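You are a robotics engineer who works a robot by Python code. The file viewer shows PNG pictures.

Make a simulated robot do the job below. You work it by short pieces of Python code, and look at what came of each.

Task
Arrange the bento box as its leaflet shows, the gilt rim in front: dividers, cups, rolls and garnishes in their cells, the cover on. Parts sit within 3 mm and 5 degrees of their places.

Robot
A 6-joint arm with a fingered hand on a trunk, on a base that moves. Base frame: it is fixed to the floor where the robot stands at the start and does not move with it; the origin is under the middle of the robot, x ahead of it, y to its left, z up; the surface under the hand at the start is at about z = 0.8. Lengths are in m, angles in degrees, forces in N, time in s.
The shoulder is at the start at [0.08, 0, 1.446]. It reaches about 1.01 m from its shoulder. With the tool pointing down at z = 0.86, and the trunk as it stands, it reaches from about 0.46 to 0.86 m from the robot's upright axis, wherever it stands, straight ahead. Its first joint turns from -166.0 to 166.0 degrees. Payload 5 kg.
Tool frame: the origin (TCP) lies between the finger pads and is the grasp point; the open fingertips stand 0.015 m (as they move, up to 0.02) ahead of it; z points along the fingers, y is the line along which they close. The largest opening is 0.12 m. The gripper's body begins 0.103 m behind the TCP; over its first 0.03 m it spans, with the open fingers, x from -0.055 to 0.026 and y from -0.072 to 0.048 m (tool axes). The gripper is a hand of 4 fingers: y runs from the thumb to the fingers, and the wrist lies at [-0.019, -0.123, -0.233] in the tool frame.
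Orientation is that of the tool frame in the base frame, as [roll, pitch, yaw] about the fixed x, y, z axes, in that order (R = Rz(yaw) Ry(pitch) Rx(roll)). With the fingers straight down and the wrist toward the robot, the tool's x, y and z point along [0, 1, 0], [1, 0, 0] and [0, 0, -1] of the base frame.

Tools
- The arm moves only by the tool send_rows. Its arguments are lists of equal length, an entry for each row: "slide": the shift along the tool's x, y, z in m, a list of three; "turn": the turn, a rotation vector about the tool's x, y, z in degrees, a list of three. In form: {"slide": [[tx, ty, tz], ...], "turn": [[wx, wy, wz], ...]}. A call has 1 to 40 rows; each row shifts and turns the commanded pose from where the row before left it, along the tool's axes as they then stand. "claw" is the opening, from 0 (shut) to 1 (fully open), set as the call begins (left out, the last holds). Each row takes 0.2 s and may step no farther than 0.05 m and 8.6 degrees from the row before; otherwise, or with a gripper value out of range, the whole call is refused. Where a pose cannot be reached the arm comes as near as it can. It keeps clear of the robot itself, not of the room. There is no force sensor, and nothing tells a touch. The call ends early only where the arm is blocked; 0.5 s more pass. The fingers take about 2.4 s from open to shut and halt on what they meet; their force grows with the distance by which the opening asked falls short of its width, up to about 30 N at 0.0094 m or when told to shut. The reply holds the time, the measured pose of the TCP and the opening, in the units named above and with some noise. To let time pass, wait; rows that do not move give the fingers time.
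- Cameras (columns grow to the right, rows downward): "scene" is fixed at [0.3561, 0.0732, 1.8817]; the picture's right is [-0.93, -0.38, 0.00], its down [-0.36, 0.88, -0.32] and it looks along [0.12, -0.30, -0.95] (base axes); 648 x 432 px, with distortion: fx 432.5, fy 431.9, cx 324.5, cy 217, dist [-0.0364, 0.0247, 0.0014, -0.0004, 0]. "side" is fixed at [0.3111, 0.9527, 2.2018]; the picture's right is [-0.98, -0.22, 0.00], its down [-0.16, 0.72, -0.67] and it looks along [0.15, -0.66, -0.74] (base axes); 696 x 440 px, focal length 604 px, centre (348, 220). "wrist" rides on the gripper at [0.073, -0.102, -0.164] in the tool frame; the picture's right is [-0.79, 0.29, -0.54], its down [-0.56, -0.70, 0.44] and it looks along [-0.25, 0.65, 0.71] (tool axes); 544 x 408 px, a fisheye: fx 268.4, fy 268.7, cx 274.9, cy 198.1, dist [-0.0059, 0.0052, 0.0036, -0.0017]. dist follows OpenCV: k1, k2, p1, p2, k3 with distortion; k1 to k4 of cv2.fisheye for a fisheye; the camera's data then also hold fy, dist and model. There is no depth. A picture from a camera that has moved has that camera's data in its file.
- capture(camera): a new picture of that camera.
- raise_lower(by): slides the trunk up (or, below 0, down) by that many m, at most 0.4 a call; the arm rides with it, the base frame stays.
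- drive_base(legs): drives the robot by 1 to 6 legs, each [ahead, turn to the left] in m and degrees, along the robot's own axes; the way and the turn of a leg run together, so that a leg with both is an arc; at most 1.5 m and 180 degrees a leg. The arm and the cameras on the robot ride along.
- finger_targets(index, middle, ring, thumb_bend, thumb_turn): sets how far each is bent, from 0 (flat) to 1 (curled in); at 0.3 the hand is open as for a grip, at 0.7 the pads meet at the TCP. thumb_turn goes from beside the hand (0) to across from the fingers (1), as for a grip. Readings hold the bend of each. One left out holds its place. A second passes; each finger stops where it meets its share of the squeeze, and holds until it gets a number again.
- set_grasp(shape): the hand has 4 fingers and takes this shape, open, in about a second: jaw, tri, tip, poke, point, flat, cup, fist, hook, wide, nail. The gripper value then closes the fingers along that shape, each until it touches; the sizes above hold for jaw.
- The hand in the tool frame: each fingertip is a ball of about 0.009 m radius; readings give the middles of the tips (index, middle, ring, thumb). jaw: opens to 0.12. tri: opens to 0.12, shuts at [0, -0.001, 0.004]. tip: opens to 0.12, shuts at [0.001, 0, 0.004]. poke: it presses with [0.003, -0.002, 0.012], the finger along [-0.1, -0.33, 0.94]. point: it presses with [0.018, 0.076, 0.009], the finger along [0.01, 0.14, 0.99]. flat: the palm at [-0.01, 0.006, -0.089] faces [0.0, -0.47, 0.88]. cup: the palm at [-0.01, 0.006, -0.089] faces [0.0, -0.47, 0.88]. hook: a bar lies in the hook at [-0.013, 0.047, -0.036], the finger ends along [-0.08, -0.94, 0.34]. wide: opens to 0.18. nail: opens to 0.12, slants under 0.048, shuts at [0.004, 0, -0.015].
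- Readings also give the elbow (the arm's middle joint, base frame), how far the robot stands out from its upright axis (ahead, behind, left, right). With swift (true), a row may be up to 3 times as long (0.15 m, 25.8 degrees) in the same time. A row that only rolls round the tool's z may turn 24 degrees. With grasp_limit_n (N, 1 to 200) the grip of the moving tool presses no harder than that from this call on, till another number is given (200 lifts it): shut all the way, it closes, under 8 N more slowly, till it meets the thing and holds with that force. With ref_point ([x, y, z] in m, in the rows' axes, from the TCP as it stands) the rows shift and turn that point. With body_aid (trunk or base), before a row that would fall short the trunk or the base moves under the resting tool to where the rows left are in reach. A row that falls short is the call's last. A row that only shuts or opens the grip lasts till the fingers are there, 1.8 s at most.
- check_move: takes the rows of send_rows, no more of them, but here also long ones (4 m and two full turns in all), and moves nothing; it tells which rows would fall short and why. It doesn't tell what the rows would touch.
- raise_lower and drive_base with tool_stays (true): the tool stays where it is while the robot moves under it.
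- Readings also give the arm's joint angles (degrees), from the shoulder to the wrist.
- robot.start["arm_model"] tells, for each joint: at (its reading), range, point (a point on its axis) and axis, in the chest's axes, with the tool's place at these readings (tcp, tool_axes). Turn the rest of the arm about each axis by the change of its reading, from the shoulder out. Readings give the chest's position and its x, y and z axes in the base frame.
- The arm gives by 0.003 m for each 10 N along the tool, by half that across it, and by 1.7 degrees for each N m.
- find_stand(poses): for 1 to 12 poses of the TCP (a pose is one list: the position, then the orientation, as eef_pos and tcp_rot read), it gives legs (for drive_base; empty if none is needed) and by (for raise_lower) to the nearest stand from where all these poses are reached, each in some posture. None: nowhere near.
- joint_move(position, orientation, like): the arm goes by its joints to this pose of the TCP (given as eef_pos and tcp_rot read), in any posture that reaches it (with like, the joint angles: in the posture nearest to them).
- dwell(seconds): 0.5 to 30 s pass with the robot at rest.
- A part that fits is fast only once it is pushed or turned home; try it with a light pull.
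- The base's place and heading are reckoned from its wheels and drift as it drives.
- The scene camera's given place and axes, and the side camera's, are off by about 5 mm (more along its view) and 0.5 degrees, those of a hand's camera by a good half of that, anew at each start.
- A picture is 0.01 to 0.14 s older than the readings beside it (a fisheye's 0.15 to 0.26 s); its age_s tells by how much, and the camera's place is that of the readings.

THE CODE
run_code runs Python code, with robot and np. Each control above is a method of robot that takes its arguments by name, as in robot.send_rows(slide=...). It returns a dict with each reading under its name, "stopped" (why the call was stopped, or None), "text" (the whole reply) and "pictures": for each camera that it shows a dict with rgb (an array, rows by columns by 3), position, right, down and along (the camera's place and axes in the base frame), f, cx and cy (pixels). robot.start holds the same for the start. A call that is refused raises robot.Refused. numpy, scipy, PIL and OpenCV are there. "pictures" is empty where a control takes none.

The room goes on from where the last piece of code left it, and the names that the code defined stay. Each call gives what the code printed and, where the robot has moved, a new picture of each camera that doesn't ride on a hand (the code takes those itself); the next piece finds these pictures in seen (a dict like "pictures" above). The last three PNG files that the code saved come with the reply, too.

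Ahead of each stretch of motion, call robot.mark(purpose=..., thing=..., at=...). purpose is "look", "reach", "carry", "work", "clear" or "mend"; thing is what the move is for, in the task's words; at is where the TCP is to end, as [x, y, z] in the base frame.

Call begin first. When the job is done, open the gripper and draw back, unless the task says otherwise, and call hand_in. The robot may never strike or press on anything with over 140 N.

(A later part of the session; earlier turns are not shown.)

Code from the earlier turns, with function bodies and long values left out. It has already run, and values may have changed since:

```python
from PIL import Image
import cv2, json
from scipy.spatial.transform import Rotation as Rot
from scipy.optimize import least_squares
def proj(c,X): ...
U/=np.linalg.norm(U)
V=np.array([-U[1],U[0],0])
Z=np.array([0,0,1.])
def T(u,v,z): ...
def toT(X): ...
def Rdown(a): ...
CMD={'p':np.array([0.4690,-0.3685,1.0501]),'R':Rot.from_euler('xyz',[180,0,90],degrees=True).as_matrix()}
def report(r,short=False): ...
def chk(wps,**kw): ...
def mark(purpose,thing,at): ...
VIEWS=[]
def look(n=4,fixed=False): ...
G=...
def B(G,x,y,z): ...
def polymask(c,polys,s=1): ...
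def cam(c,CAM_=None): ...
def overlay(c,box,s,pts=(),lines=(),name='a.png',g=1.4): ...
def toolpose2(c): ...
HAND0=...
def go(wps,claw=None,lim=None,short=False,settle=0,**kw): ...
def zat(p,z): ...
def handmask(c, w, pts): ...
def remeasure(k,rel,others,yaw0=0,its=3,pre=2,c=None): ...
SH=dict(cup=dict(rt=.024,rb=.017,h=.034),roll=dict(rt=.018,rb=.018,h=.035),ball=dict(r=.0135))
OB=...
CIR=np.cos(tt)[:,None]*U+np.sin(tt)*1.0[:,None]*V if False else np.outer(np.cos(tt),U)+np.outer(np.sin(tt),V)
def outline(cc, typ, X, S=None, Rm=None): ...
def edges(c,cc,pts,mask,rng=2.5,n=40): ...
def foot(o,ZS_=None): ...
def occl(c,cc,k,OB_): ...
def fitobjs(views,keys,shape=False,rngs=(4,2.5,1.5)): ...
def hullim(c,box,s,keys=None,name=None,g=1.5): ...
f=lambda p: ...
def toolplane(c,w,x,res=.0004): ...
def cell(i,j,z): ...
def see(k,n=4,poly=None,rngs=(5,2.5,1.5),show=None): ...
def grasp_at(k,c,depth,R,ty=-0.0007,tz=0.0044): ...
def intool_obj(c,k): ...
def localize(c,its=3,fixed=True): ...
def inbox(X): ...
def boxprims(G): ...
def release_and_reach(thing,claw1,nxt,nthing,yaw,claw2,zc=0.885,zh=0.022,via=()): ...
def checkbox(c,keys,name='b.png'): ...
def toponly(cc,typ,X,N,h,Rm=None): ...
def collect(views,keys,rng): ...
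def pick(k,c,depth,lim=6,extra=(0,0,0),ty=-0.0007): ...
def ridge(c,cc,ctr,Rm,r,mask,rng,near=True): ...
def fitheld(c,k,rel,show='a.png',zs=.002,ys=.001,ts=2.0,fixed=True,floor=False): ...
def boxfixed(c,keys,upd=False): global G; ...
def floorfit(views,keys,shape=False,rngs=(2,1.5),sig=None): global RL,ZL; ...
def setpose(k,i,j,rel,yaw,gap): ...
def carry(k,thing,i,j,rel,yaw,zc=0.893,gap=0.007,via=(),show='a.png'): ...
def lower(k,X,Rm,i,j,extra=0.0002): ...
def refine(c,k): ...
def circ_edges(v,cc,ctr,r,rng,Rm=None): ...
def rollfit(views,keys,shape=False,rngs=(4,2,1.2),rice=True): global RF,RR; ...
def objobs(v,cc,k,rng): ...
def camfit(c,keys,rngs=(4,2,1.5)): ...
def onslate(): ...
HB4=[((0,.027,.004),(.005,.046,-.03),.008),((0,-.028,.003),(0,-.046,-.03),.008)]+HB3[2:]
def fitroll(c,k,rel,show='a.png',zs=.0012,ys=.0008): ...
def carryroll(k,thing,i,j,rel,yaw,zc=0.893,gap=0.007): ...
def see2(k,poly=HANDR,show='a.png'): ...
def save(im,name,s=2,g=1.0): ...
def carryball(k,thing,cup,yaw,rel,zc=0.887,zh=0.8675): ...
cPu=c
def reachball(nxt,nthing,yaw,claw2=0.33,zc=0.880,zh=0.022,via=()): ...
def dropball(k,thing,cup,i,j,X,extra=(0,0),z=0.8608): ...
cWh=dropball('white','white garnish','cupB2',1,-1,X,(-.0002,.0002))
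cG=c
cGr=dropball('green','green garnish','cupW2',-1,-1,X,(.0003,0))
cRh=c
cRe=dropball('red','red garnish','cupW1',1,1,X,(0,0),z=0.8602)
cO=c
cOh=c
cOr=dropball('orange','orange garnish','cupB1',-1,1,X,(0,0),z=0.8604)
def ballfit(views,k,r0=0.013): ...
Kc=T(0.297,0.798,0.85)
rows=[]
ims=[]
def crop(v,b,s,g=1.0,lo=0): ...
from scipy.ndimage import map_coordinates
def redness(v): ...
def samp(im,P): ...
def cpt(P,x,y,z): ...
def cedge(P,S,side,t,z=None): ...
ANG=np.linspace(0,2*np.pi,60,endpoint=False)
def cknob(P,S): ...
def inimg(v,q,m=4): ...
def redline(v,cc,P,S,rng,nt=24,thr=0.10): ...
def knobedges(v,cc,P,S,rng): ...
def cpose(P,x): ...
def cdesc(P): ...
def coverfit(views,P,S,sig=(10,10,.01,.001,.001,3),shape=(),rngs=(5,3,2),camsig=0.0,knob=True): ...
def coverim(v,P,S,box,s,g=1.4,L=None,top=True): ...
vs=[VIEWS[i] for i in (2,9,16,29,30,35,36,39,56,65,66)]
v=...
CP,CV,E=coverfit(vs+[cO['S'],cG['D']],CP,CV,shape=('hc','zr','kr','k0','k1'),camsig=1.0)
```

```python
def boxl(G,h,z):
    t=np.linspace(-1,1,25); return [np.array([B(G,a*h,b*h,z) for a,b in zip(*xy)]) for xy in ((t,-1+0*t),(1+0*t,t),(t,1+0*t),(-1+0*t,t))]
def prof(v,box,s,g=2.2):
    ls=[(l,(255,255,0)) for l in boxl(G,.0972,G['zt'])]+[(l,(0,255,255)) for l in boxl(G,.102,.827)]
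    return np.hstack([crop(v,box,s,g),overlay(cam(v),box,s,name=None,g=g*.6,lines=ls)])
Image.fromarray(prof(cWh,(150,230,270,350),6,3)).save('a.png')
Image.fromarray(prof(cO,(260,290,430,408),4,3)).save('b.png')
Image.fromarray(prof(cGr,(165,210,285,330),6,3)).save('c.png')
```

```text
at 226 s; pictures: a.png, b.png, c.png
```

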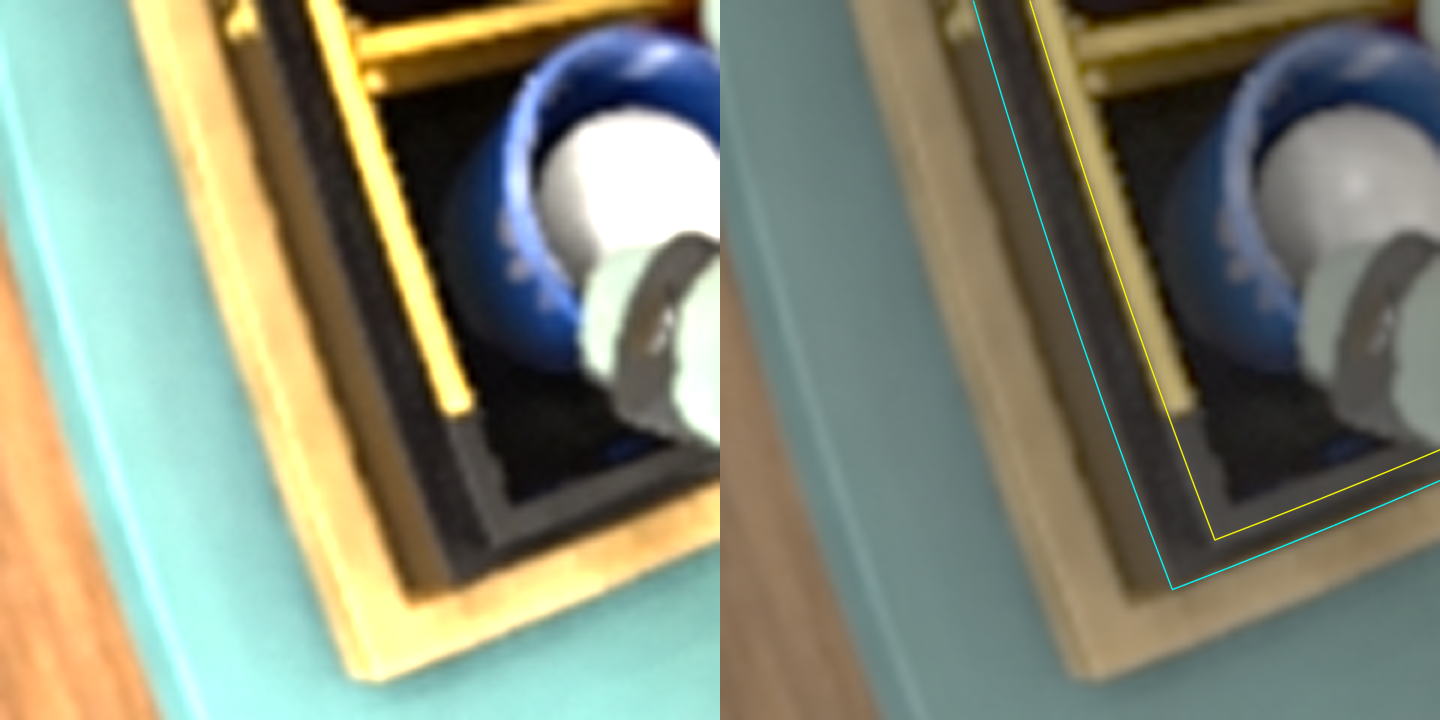

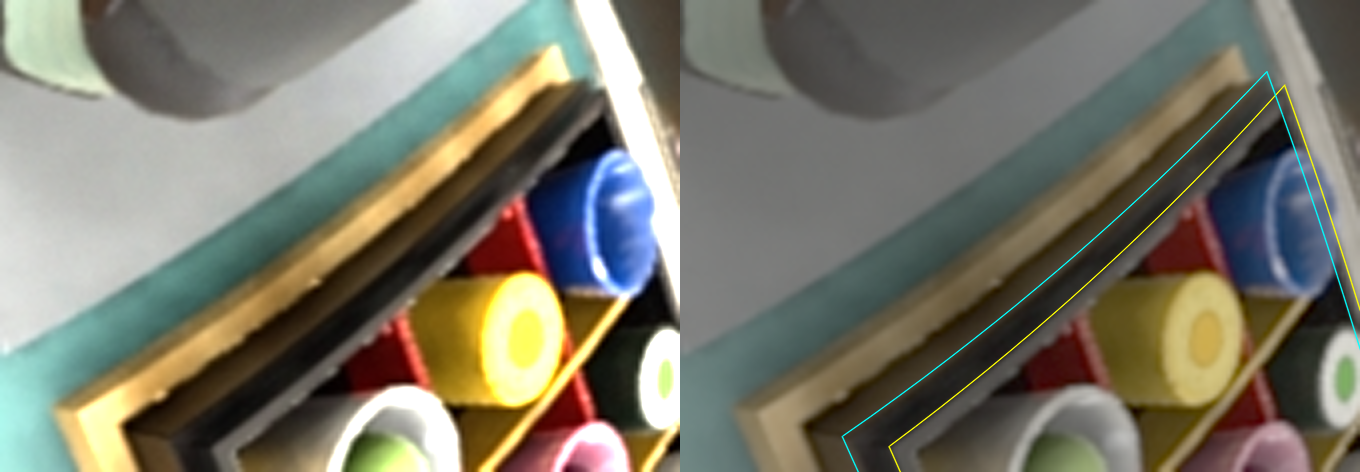

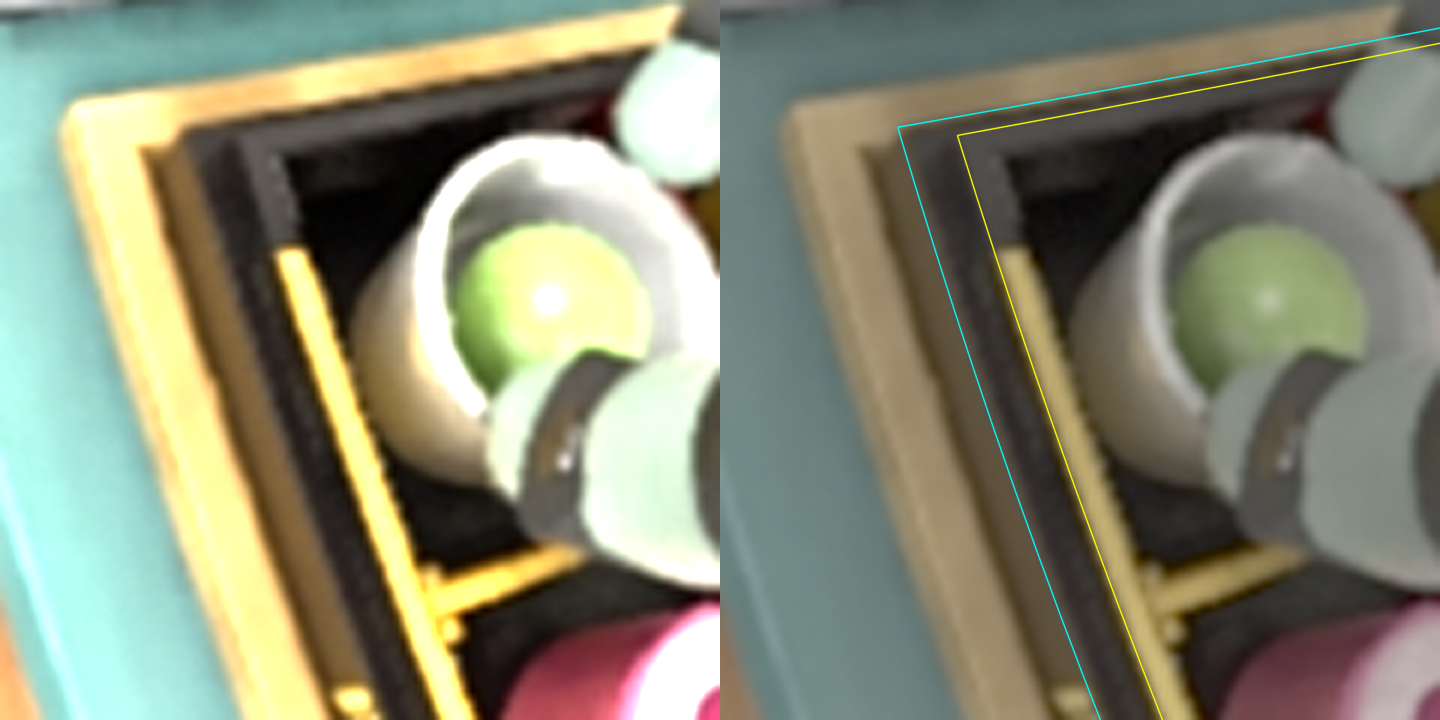

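```python
O0={k:list(OB[k]) for k in ('purple','cupP')}
ims=[]
for v in (cRh,cRe,cOh,cOr):
    floorfit([v],['cupP']); C,r_=ballfit([v],'purple'); print('   ball - cup',np.round(toT(C-foot(OB['cupP']))[:2]*1000,1))
    q=np.round(proj(cam(v),C)).astype(int); hullim(v,(q[0]-38,min(q[1]-38,408-76),q[0]+38,min(q[1]+38,408)),9,['purple','cupP'],'a.png'); ims.append(np.array(Image.open('a.png')))
    OB.update({k:list(o) for k,o in O0.items()})
Image.fromarray(np.vstack([np.hstack(ims[:2]),np.hstack(ims[2:])])).save('a.png')
for yaw in (0,10,20):
    R=Rdown(yaw); print(yaw); chk([(zat(CMD['p'],.89),CMD['R']),(T(.295,.7975,.89),R),(T(.295,.7975,.859),R),(T(.295,.7975,.925),R),(T(.22,.62,.925),R),(T(.0314,.5787,.925),R),(T(.0314,.5787,.885),R)])
```

```text
{'cupP': [0.2, 1.1]} res 0.23 67
purple [  2.7  -1.5 839.8] r 13.5 [32] 0.61
   ball - cup [ 2.5 -2.7]
{'cupP': [0.1, 1.1]} res 0.22 68
purple [  3.2   0.1 839.8] r 14.0 [31] 0.23
   ball - cup [ 3.1 -1.1]
{'cupP': [-0.7, 1.3]} res 0.23 72
purple [  1.5  -0.1 839.7] r 13.0 [29] 0.16
   ball - cup [ 2.2 -1.4]
{'cupP': [-0.4, 1.2]} res 0.2 72
purple [  1.8  -0.1 839.7] r 13.0 [31] 0.2
   ball - cup [ 2.2 -1.4]
0
22 every row is in reach
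fingertips at the last pose, as now bent (base frame): [[0.55, -0.245, 0.881], [0.518, -0.247, 0.942], [0.508, -0.265, 0.952], [0.505, -0.228, 0.882]]
10
22 every row is in reach
fingertips at the last pose, as now bent (base frame): [[0.551, -0.241, 0.881], [0.52, -0.248, 0.942], [0.513, -0.268, 0.952], [0.504, -0.231, 0.882]]
20
22 would fall short: row 10 (row 10: the arm is stretched; short by 0.016 m and 1.0 degrees; another posture of the arm reaches the last pose; with body_aid the robot looks for a place from which the rows are in reach)
fingertips at the last pose, as now bent (base frame): [[0.552, -0.237, 0.881], [0.522, -0.249, 0.942], [0.519, -0.27, 0.952], [0.504, -0.236, 0.882]]
at 226 s; pictures: scene, side, a.png
```

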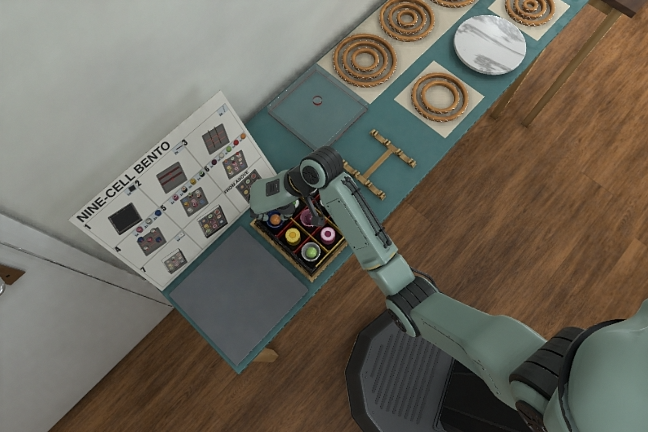

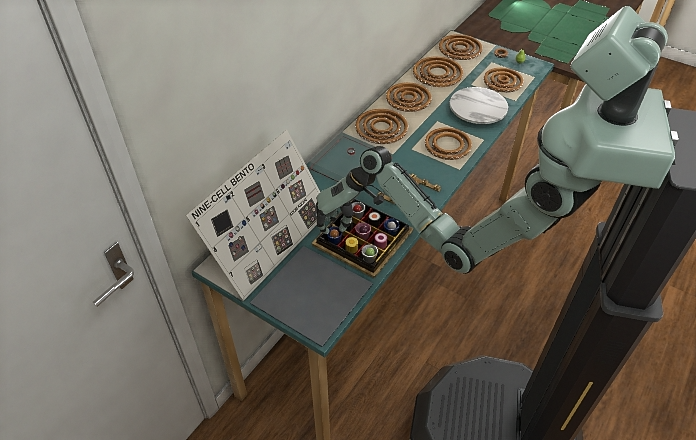

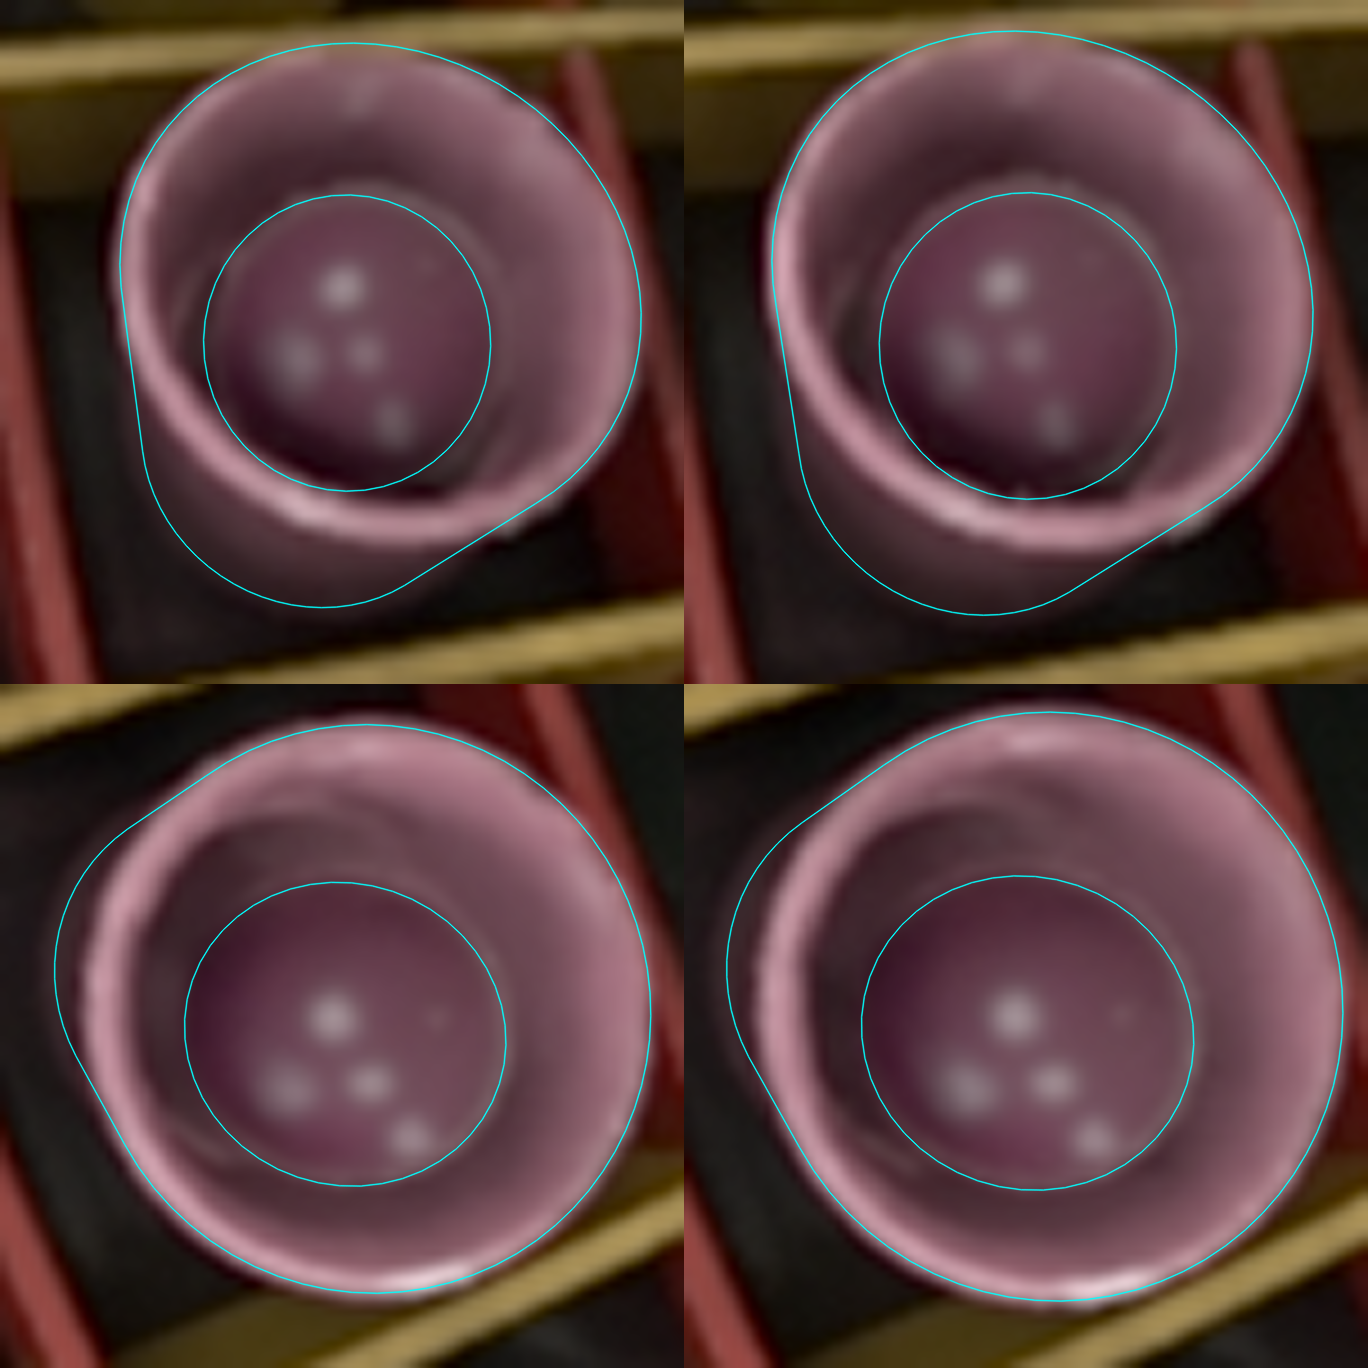

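```python
def ballrel(views,k,cup,chan,show='a.png',sign=1,thr=.04):
    O0={q:list(OB[q]) for q in (k,cup)}; cupX={}
    for i,v in enumerate(views):
        import io,contextlib
        with contextlib.redirect_stdout(io.StringIO()): floorfit([v],[cup])
        cupX[i]=foot(OB[cup]); OB[cup]=list(O0[cup])
    x=np.r_[toT(foot(OB[k])-foot(OB[cup]))[:2]*1000,839.0,13.2]
    def ol(cc,i,x): return outline(cc,'ball',zat(cupX[i],0)+T(x[0],x[1],x[2]-x[3])*.001,{'r':x[3]*.001})
    for rng in (2.5,1.5,1.2):
        E=[]
        for i,v in enumerate(views):
            cc=cam(v); q=ol(cc,i,x); rim=proj(cc,cupX[i]+Z*.036+CIR*.0212).astype(np.float32); ch=chan(v['rgb']); s=np.arange(-rng-1,rng+1.01,.25); o=[]
            for a in np.linspace(0,2*np.pi,48,endpoint=False):
                n=np.array([np.cos(a),np.sin(a)]); p=q[np.argmax(q@n)]
                if cv2.pointPolygonTest(rim,tuple((p+n*2.5).tolist()),True)<0 or not inimg(v,np.array([p,p+2*n])).all(): continue
                t=np.array([-n[1],n[0]]); pr=np.mean([samp(ch,p+s[:,None]*n+b*t) for b in (-1,0,1)],0); g=(pr[:-8]-pr[8:])*sign; j=np.argmax(g)
                if g[j]<thr or j in (0,len(g)-1): continue
                w=np.clip(g-.7*g[j],0,None)*(np.abs(np.arange(len(g))-j)<5); off=(w*s[4:-4]).sum()/w.sum(); o.append((n,p@n+off,p+n*off))
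            E.append((cc,i,o))
        f=lambda x: np.concatenate([[(x[3]-13.2)/.5]]+[((ol(cc,i,x)@np.array([e[0] for e in o]).T).max(0)-np.array([e[1] for e in o]))/.3 for cc,i,o in E if o])
        s_=least_squares(f,x,loss='cauchy',f_scale=1.5); x=s_.x
    print(k,'- cup (mm)',np.round(x[:2],2),'=',round(float(np.hypot(*x[:2])),2),'z',round(x[2],1),'r',round(x[3],2),[len(e[2]) for e in E],'res',round(float(np.median(np.abs(s_.fun)))*.3,2))
    ims=[]
    for (cc,i,o),v in zip(E,views):
        q=ol(cc,i,x); m=np.round(q.mean(0)).astype(int); m[1]=min(m[1],v['rgb'].shape[0]-30); b=(m[0]-30,m[1]-30,m[0]+30,m[1]+30); im=crop(v,b,7,2.0).copy()
        hl=cv2.convexHull(q.astype(np.float32))[:,0]; cv2.polylines(im,[np.round(((hl-b[:2]+.5)*7-.5)*16).astype(np.int32)],True,(0,255,255),1,cv2.LINE_AA,4)
        for e in o: cv2.circle(im,tuple(np.round((e[2]-b[:2]+.5)*7-.5).astype(int).tolist()),2,(255,255,0),-1)
        ims.append(im)
    while len(ims)%3: ims.append(ims[0]*0)
    Image.fromarray(np.vstack([np.hstack(ims[i:i+3]) for i in range(0,len(ims),3)])).save(show); return x
purp=lambda im: np.log((im[...,0]+im[...,2]+10)/(2*im[...,1]+10))
xP=ballrel([cPu,cRh,cRe,cOh,cOr,cWh],'purple','cupP',purp)
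```

```text
purple - cup (mm) [ 1.87 -0.86] = 2.05 z 837.4 r 12.2 [25, 39, 40, 44, 45, 1] res 0.22
at 226 s; pictures: a.png
```

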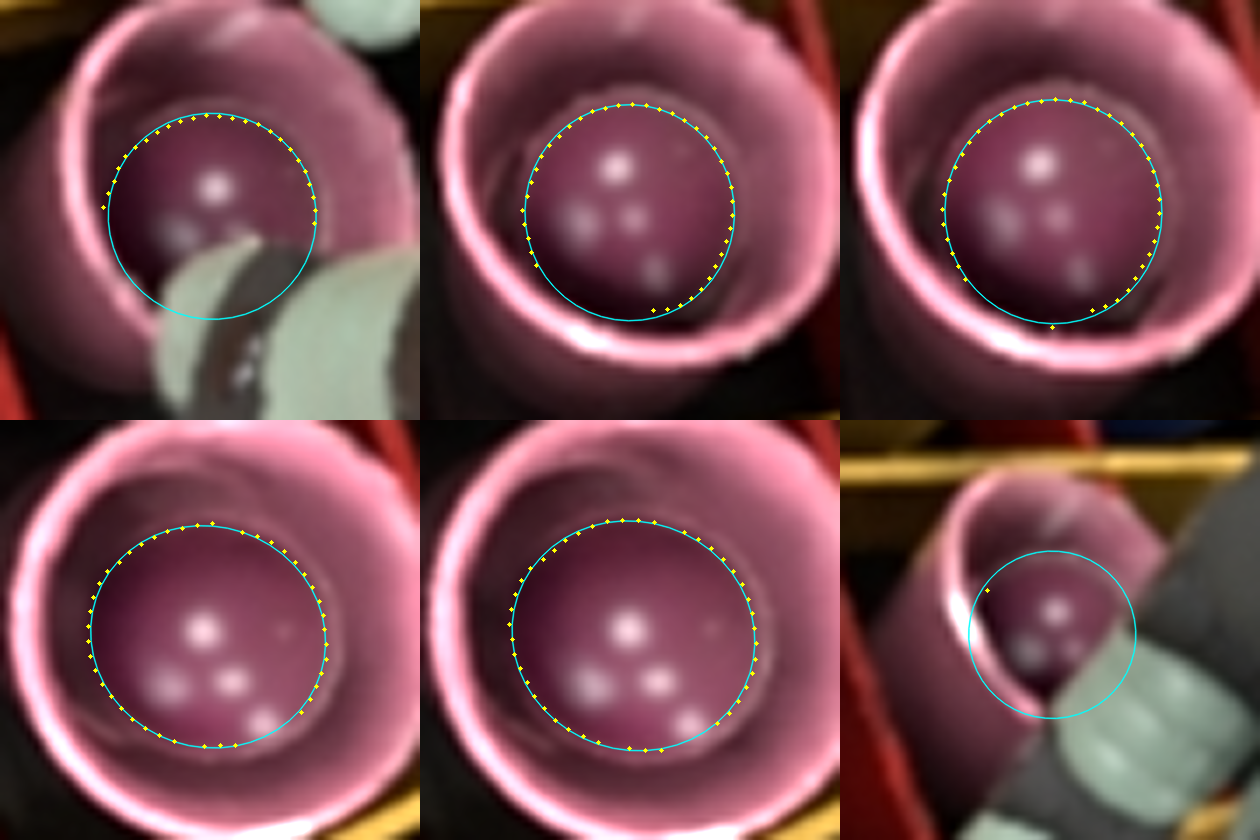

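```python
OB['purple']=['ball',*toT(zat(foot(OB['cupP'])+T(.0019,-.0009,0),0.8374-SH['ball']['r']))]
CV['top']=0.033
kn=cpt(CP,0,0,0.0535); Rc=Rdown(0)
mark('reach','cover',kn+Z*.004)
p0,R0=CMD['p'].copy(),CMD['R'].copy()
go([(zat(p0,.895),R0),(T(.13,.665,.90),Rdown(25)),(zat(kn,.892),Rc)],vmax=.045,acc=.012,blend=.03,short=True)
r=robot.set_grasp(shape='tri'); report(r); print(r['fingertips'],r['joint angles'])
c=look(6,True); c['mask']=polymask(c,[HAND0]); cK0=c
save(c['rgb'],'b.png',2,1.3)
P1,_,E=coverfit([c],CP,CV,sig=(5,5,2,.3,.3,1))
Image.fromarray(coverim(c,P1,CV,(60,100,400,408),4,L=E[0][1])).save('a.png')
```

```text
t 228.6 stop None | T [0.2967 0.7955 0.8925] err(mm) [ 1.5 -2.   0.5] rot err [-0.2  -0.1  -0.15] gap 0.0296 chest z 1.3536
t 229.5 stop None | T [0.2963 0.7956 0.8922] err(mm) [ 1.1 -2.   0.2] rot err [-0.1  -0.1  -0.15] gap 0.1088 chest z 1.3536
   tips [[0.0099, 0.067, 0.0042], [-0.0126, 0.0627, 0.0042], [-0.0328, -0.0075, -0.0657], [-0.0001, -0.0677, 0.0036]] q [50.9, 52.8, 0.0, 41.3, 19.5, -62.5, -33.9]
[[0.0099, 0.067, 0.0042], [-0.0126, 0.0627, 0.0042], [-0.0328, -0.0075, -0.0657], [-0.0001, -0.0677, 0.0036]] [50.9, 52.8, 0.0, 41.3, 19.5, -62.5, -33.9]
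T [0.2959 0.7959 0.8042] rot [0.18 0.09 0.53] | in box [263.  218.9 804.2] yaw-box 0.93 {} res 0.13 [([1, 4, 9, 0], 18)]
at 232 s; pictures: scene, side, b.png, a.png
```

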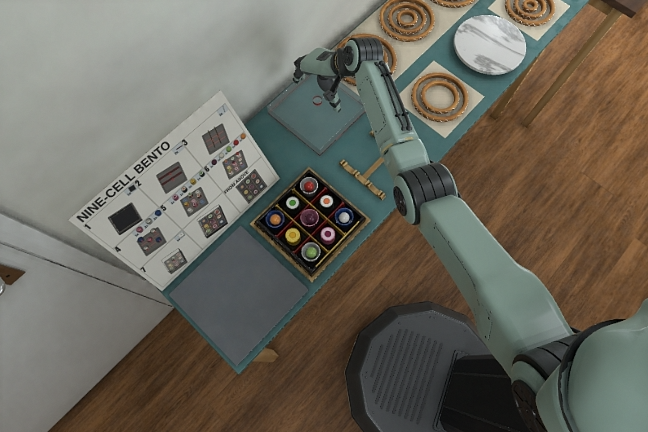

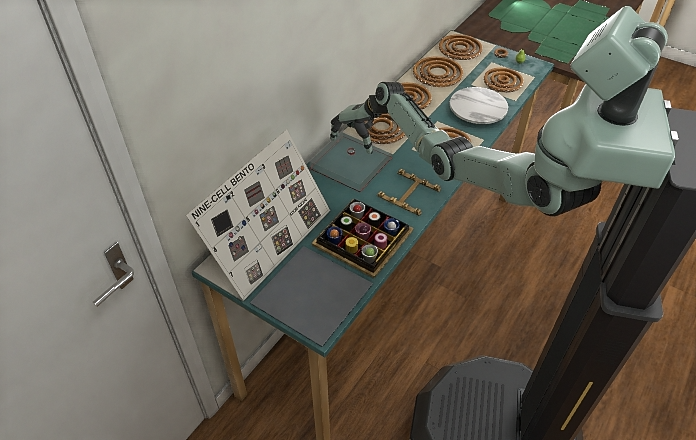

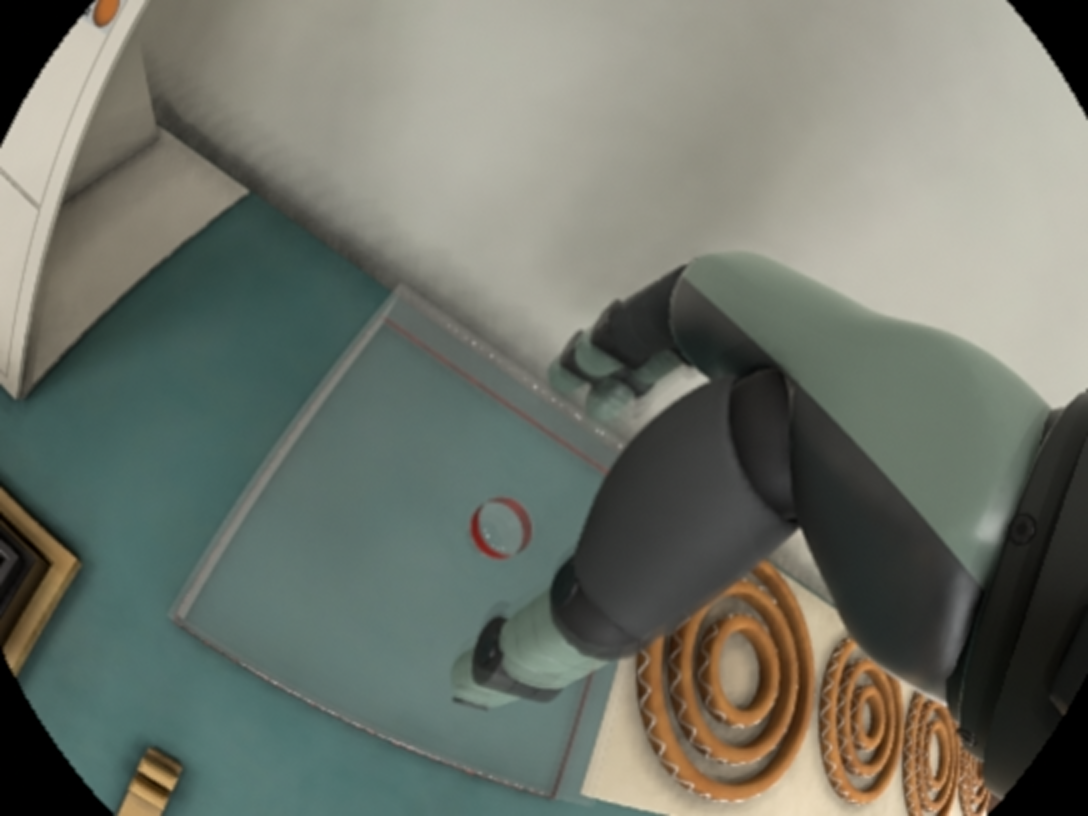

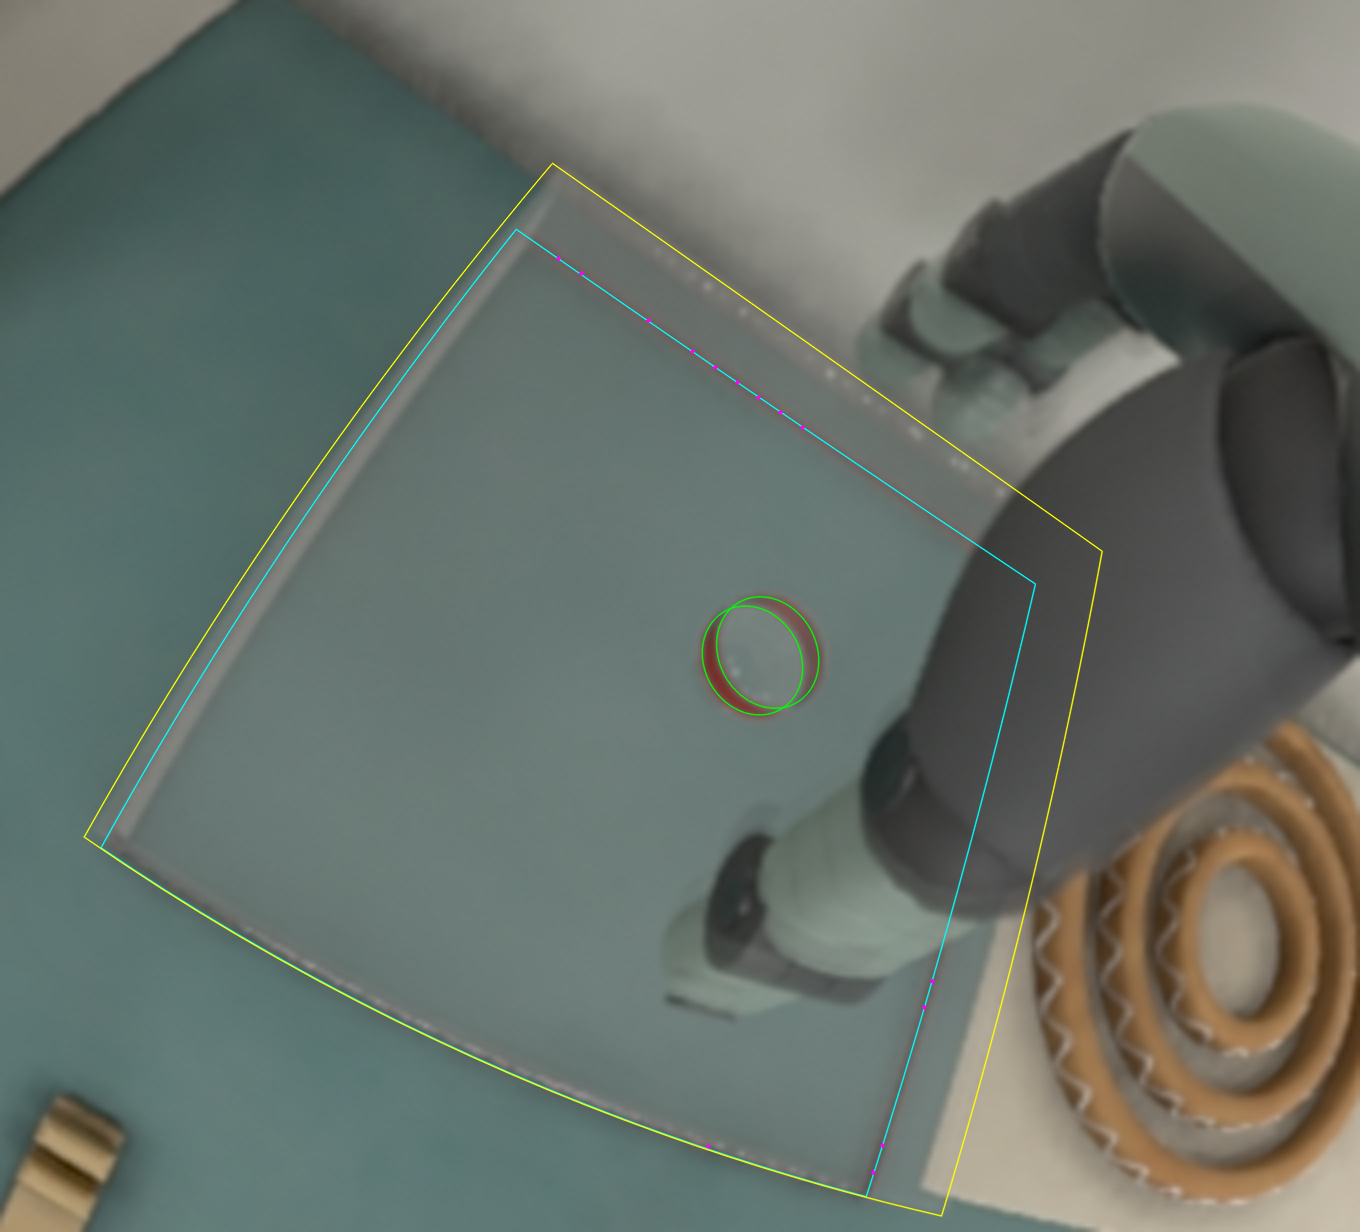

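```python
for v in (c['S'],c['D']): v['mask']=handmask(v,c,HB4)
def redline2(v,cc,P,S,rng,nt=24,thr=0.05): return _redline(v,cc,P,S,rng,nt,thr)
if '_redline' not in globals(): _redline=redline
redline=redline2
CP,CV,E=coverfit(vs+[cK0,cO['S'],cG['D'],cG['S']],CP,CV,shape=('hc','zr','kr','k0','k1'),camsig=1.0,rngs=(2.5,2))
P1,_,E=coverfit([c],CP,CV,sig=(5,5,.7,.2,.2,.5),rngs=(3,2))
Image.fromarray(coverim(c,P1,CV,(60,100,400,408),4,L=E[0][1])).save('a.png')
p2,R2=toolpose2(c); print('knob in tool',np.round(R2.T@(cpt(P1,0,0,(CV['k0']+CV['k1'])/2)-p2)*1000,1), 'tool-cmd',np.round(toT(p2-CMD['p'])*1000,1))
Image.fromarray(np.hstack([crop(c,(75,260,145,340),10,3,70),crop(c,(175,130,245,210),10,3,70)])).save('b.png')
```

```text
T [0.2947 0.7964 0.8015] rot [0. 0. 0.] | in box [261.8 219.4 801.5] yaw-box 0.40 {'hc': np.float64(101.6), 'zr': np.float64(1.1), 'kr': np.float64(12.5), 'k0': np.float64(50.6), 'k1': np.float64(57.5)} res 0.13 [([12, 0, 0, 2], 27), ([11, 0, 9, 0], 24), ([10, 0, 16, 0], 21), ([0, 14, 6, 9], 30), ([0, 12, 8, 8], 27), ([6, 19, 9, 6], 31), ([7, 12, 6, 7], 28), ([9, 7, 20, 17], 30), ([8, 0, 14, 22], 31), ([10, 7, 22, 14], 31), ([9, 6, 21, 17], 30), ([19, 0, 13, 0], 13), ([24, 6, 23, 19], 20), ([23, 1, 13, 19], 29), ([23, 5, 21, 18], 20)]
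T [0.2971 0.7968 0.8024] rot [ 0.39 -0.56  0.03] | in box [264.1 219.9 802.4] yaw-box 0.43 {} res 0.1 [([17, 9, 12, 9], 17)]
knob in tool [ 0.3  1.9 36.1] tool-cmd [ 1.6 -3.   0.6]
at 232 s; pictures: a.png, b.png
```

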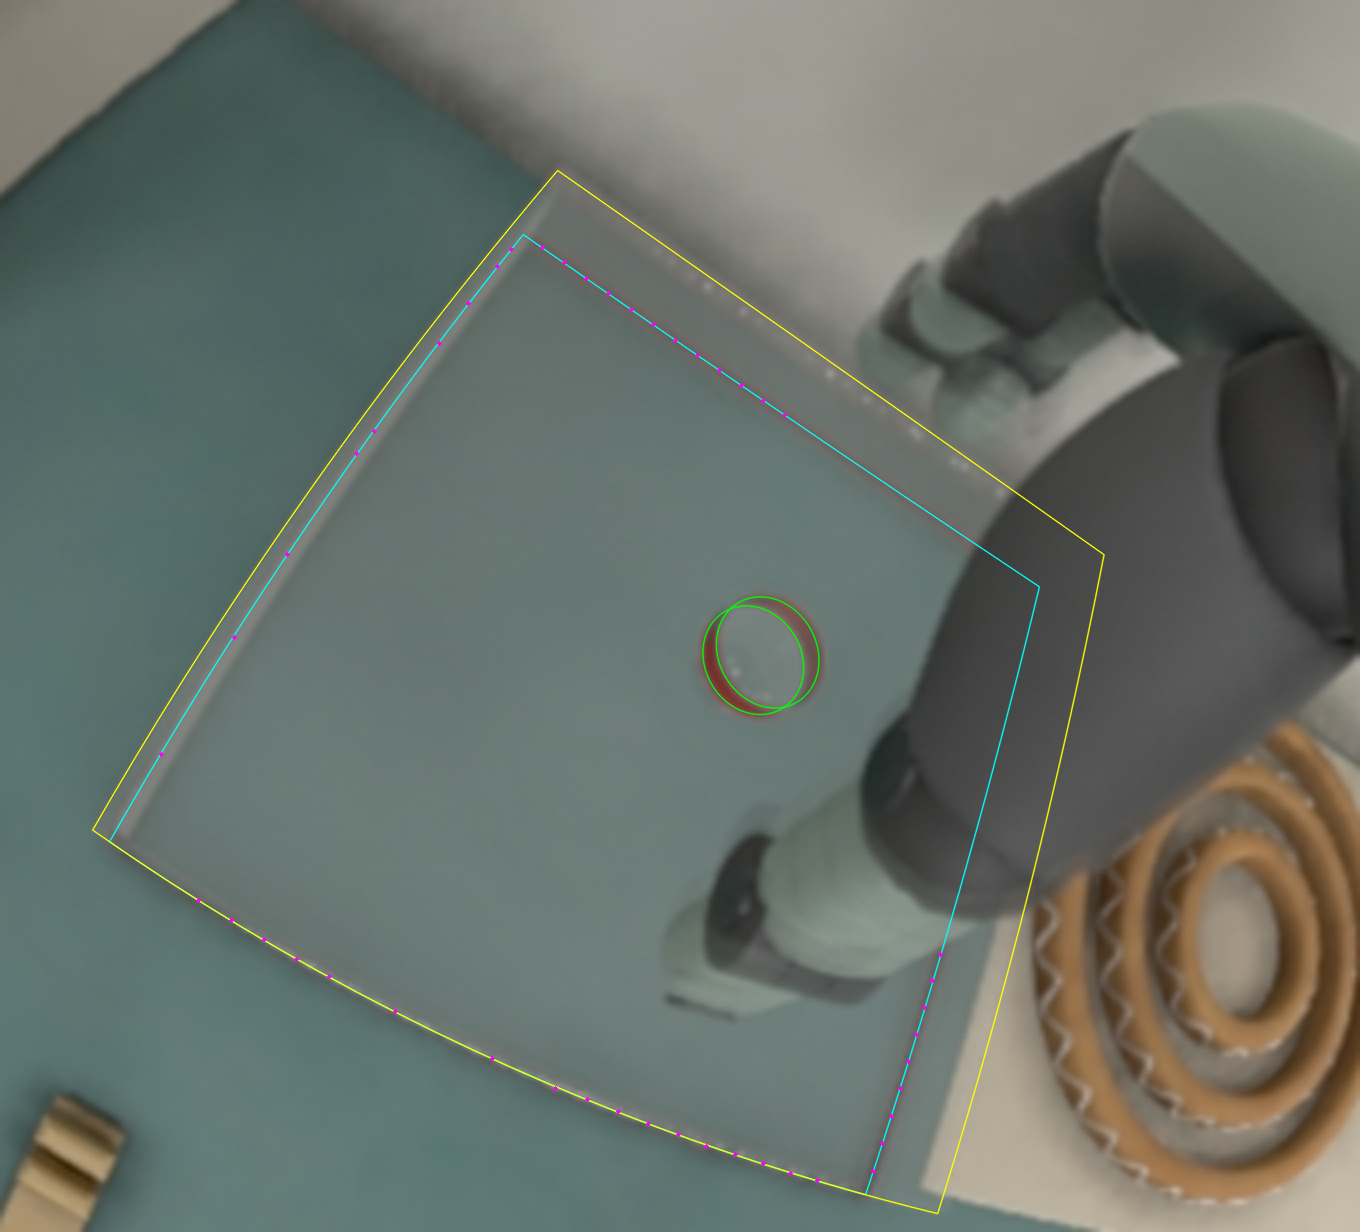

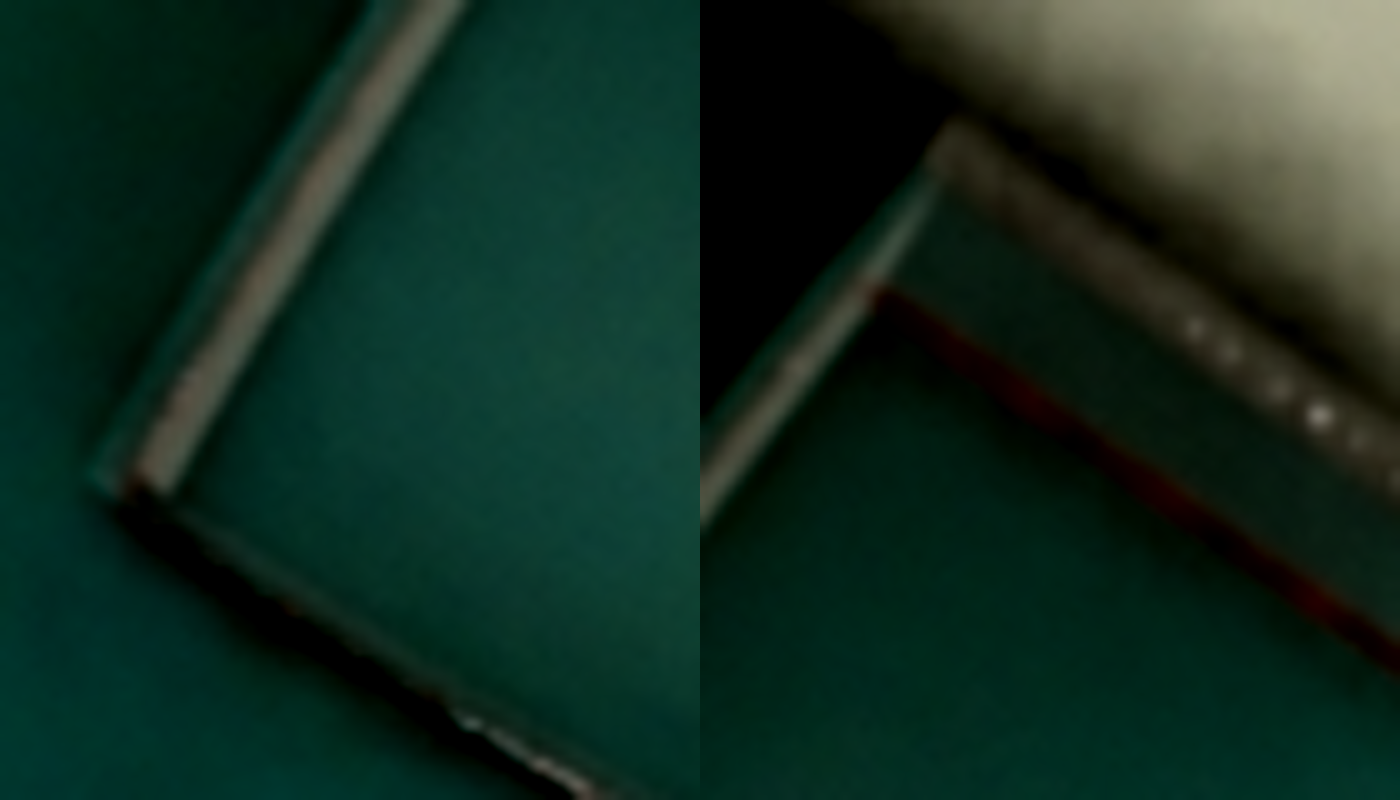

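```python
pg=zat(CMD['p']+T(-.0007,.0020,0),0.8592)
mark('reach','cover',pg)
go([(zat(pg,.88),CMD['R']),(pg,CMD['R'])],claw=0.32,vmax=.010,acc=.004,blend=.006,settle=2)
c=look(6,True); c['mask']=polymask(c,[HAND0]); cK1=c
save(c['rgb'],'b.png',2,1.3)
P1,_,E=coverfit([c],P1,CV,sig=(5,5,.7,.2,.2,.5),rngs=(3,2))
Image.fromarray(coverim(c,P1,CV,(200,190,330,330),8,L=E[0][1])).save('a.png')
p2,R2=toolpose2(c); print('knob in tool',np.round(R2.T@(cpt(P1,0,0,(CV['k0']+CV['k1'])/2)-p2)*1000,1), 'tool-cmd',np.round(toT(p2-CMD['p'])*1000,1))
```

```text
t 234.5 stop None | T [0.295  0.7977 0.8605] err(mm) [ 0.6 -1.9  1.3] rot err [-0.1  -0.1  -0.15] gap 0.0383 chest z 1.3536
   tips [[0.0108, 0.0272, 0.0052], [-0.0105, 0.0286, 0.0034], [-0.0328, -0.0075, -0.0657], [-0.0002, -0.0289, 0.0041]] q [50.8, 54.7, 0.0, 31.9, 21.1, -55.3, -36.9]
T [0.2937 0.7977 0.8023] rot [ 0.34 -0.44  0.03] | in box [260.8 220.8 802.3] yaw-box 0.43 {} res 0.08 [([13, 11, 12, 8], 0)]
knob in tool [ 0.6 -0.5  2.6] tool-cmd [-0.5 -1.6 -0.3]
at 234 s; pictures: scene, side, b.png, a.png
```

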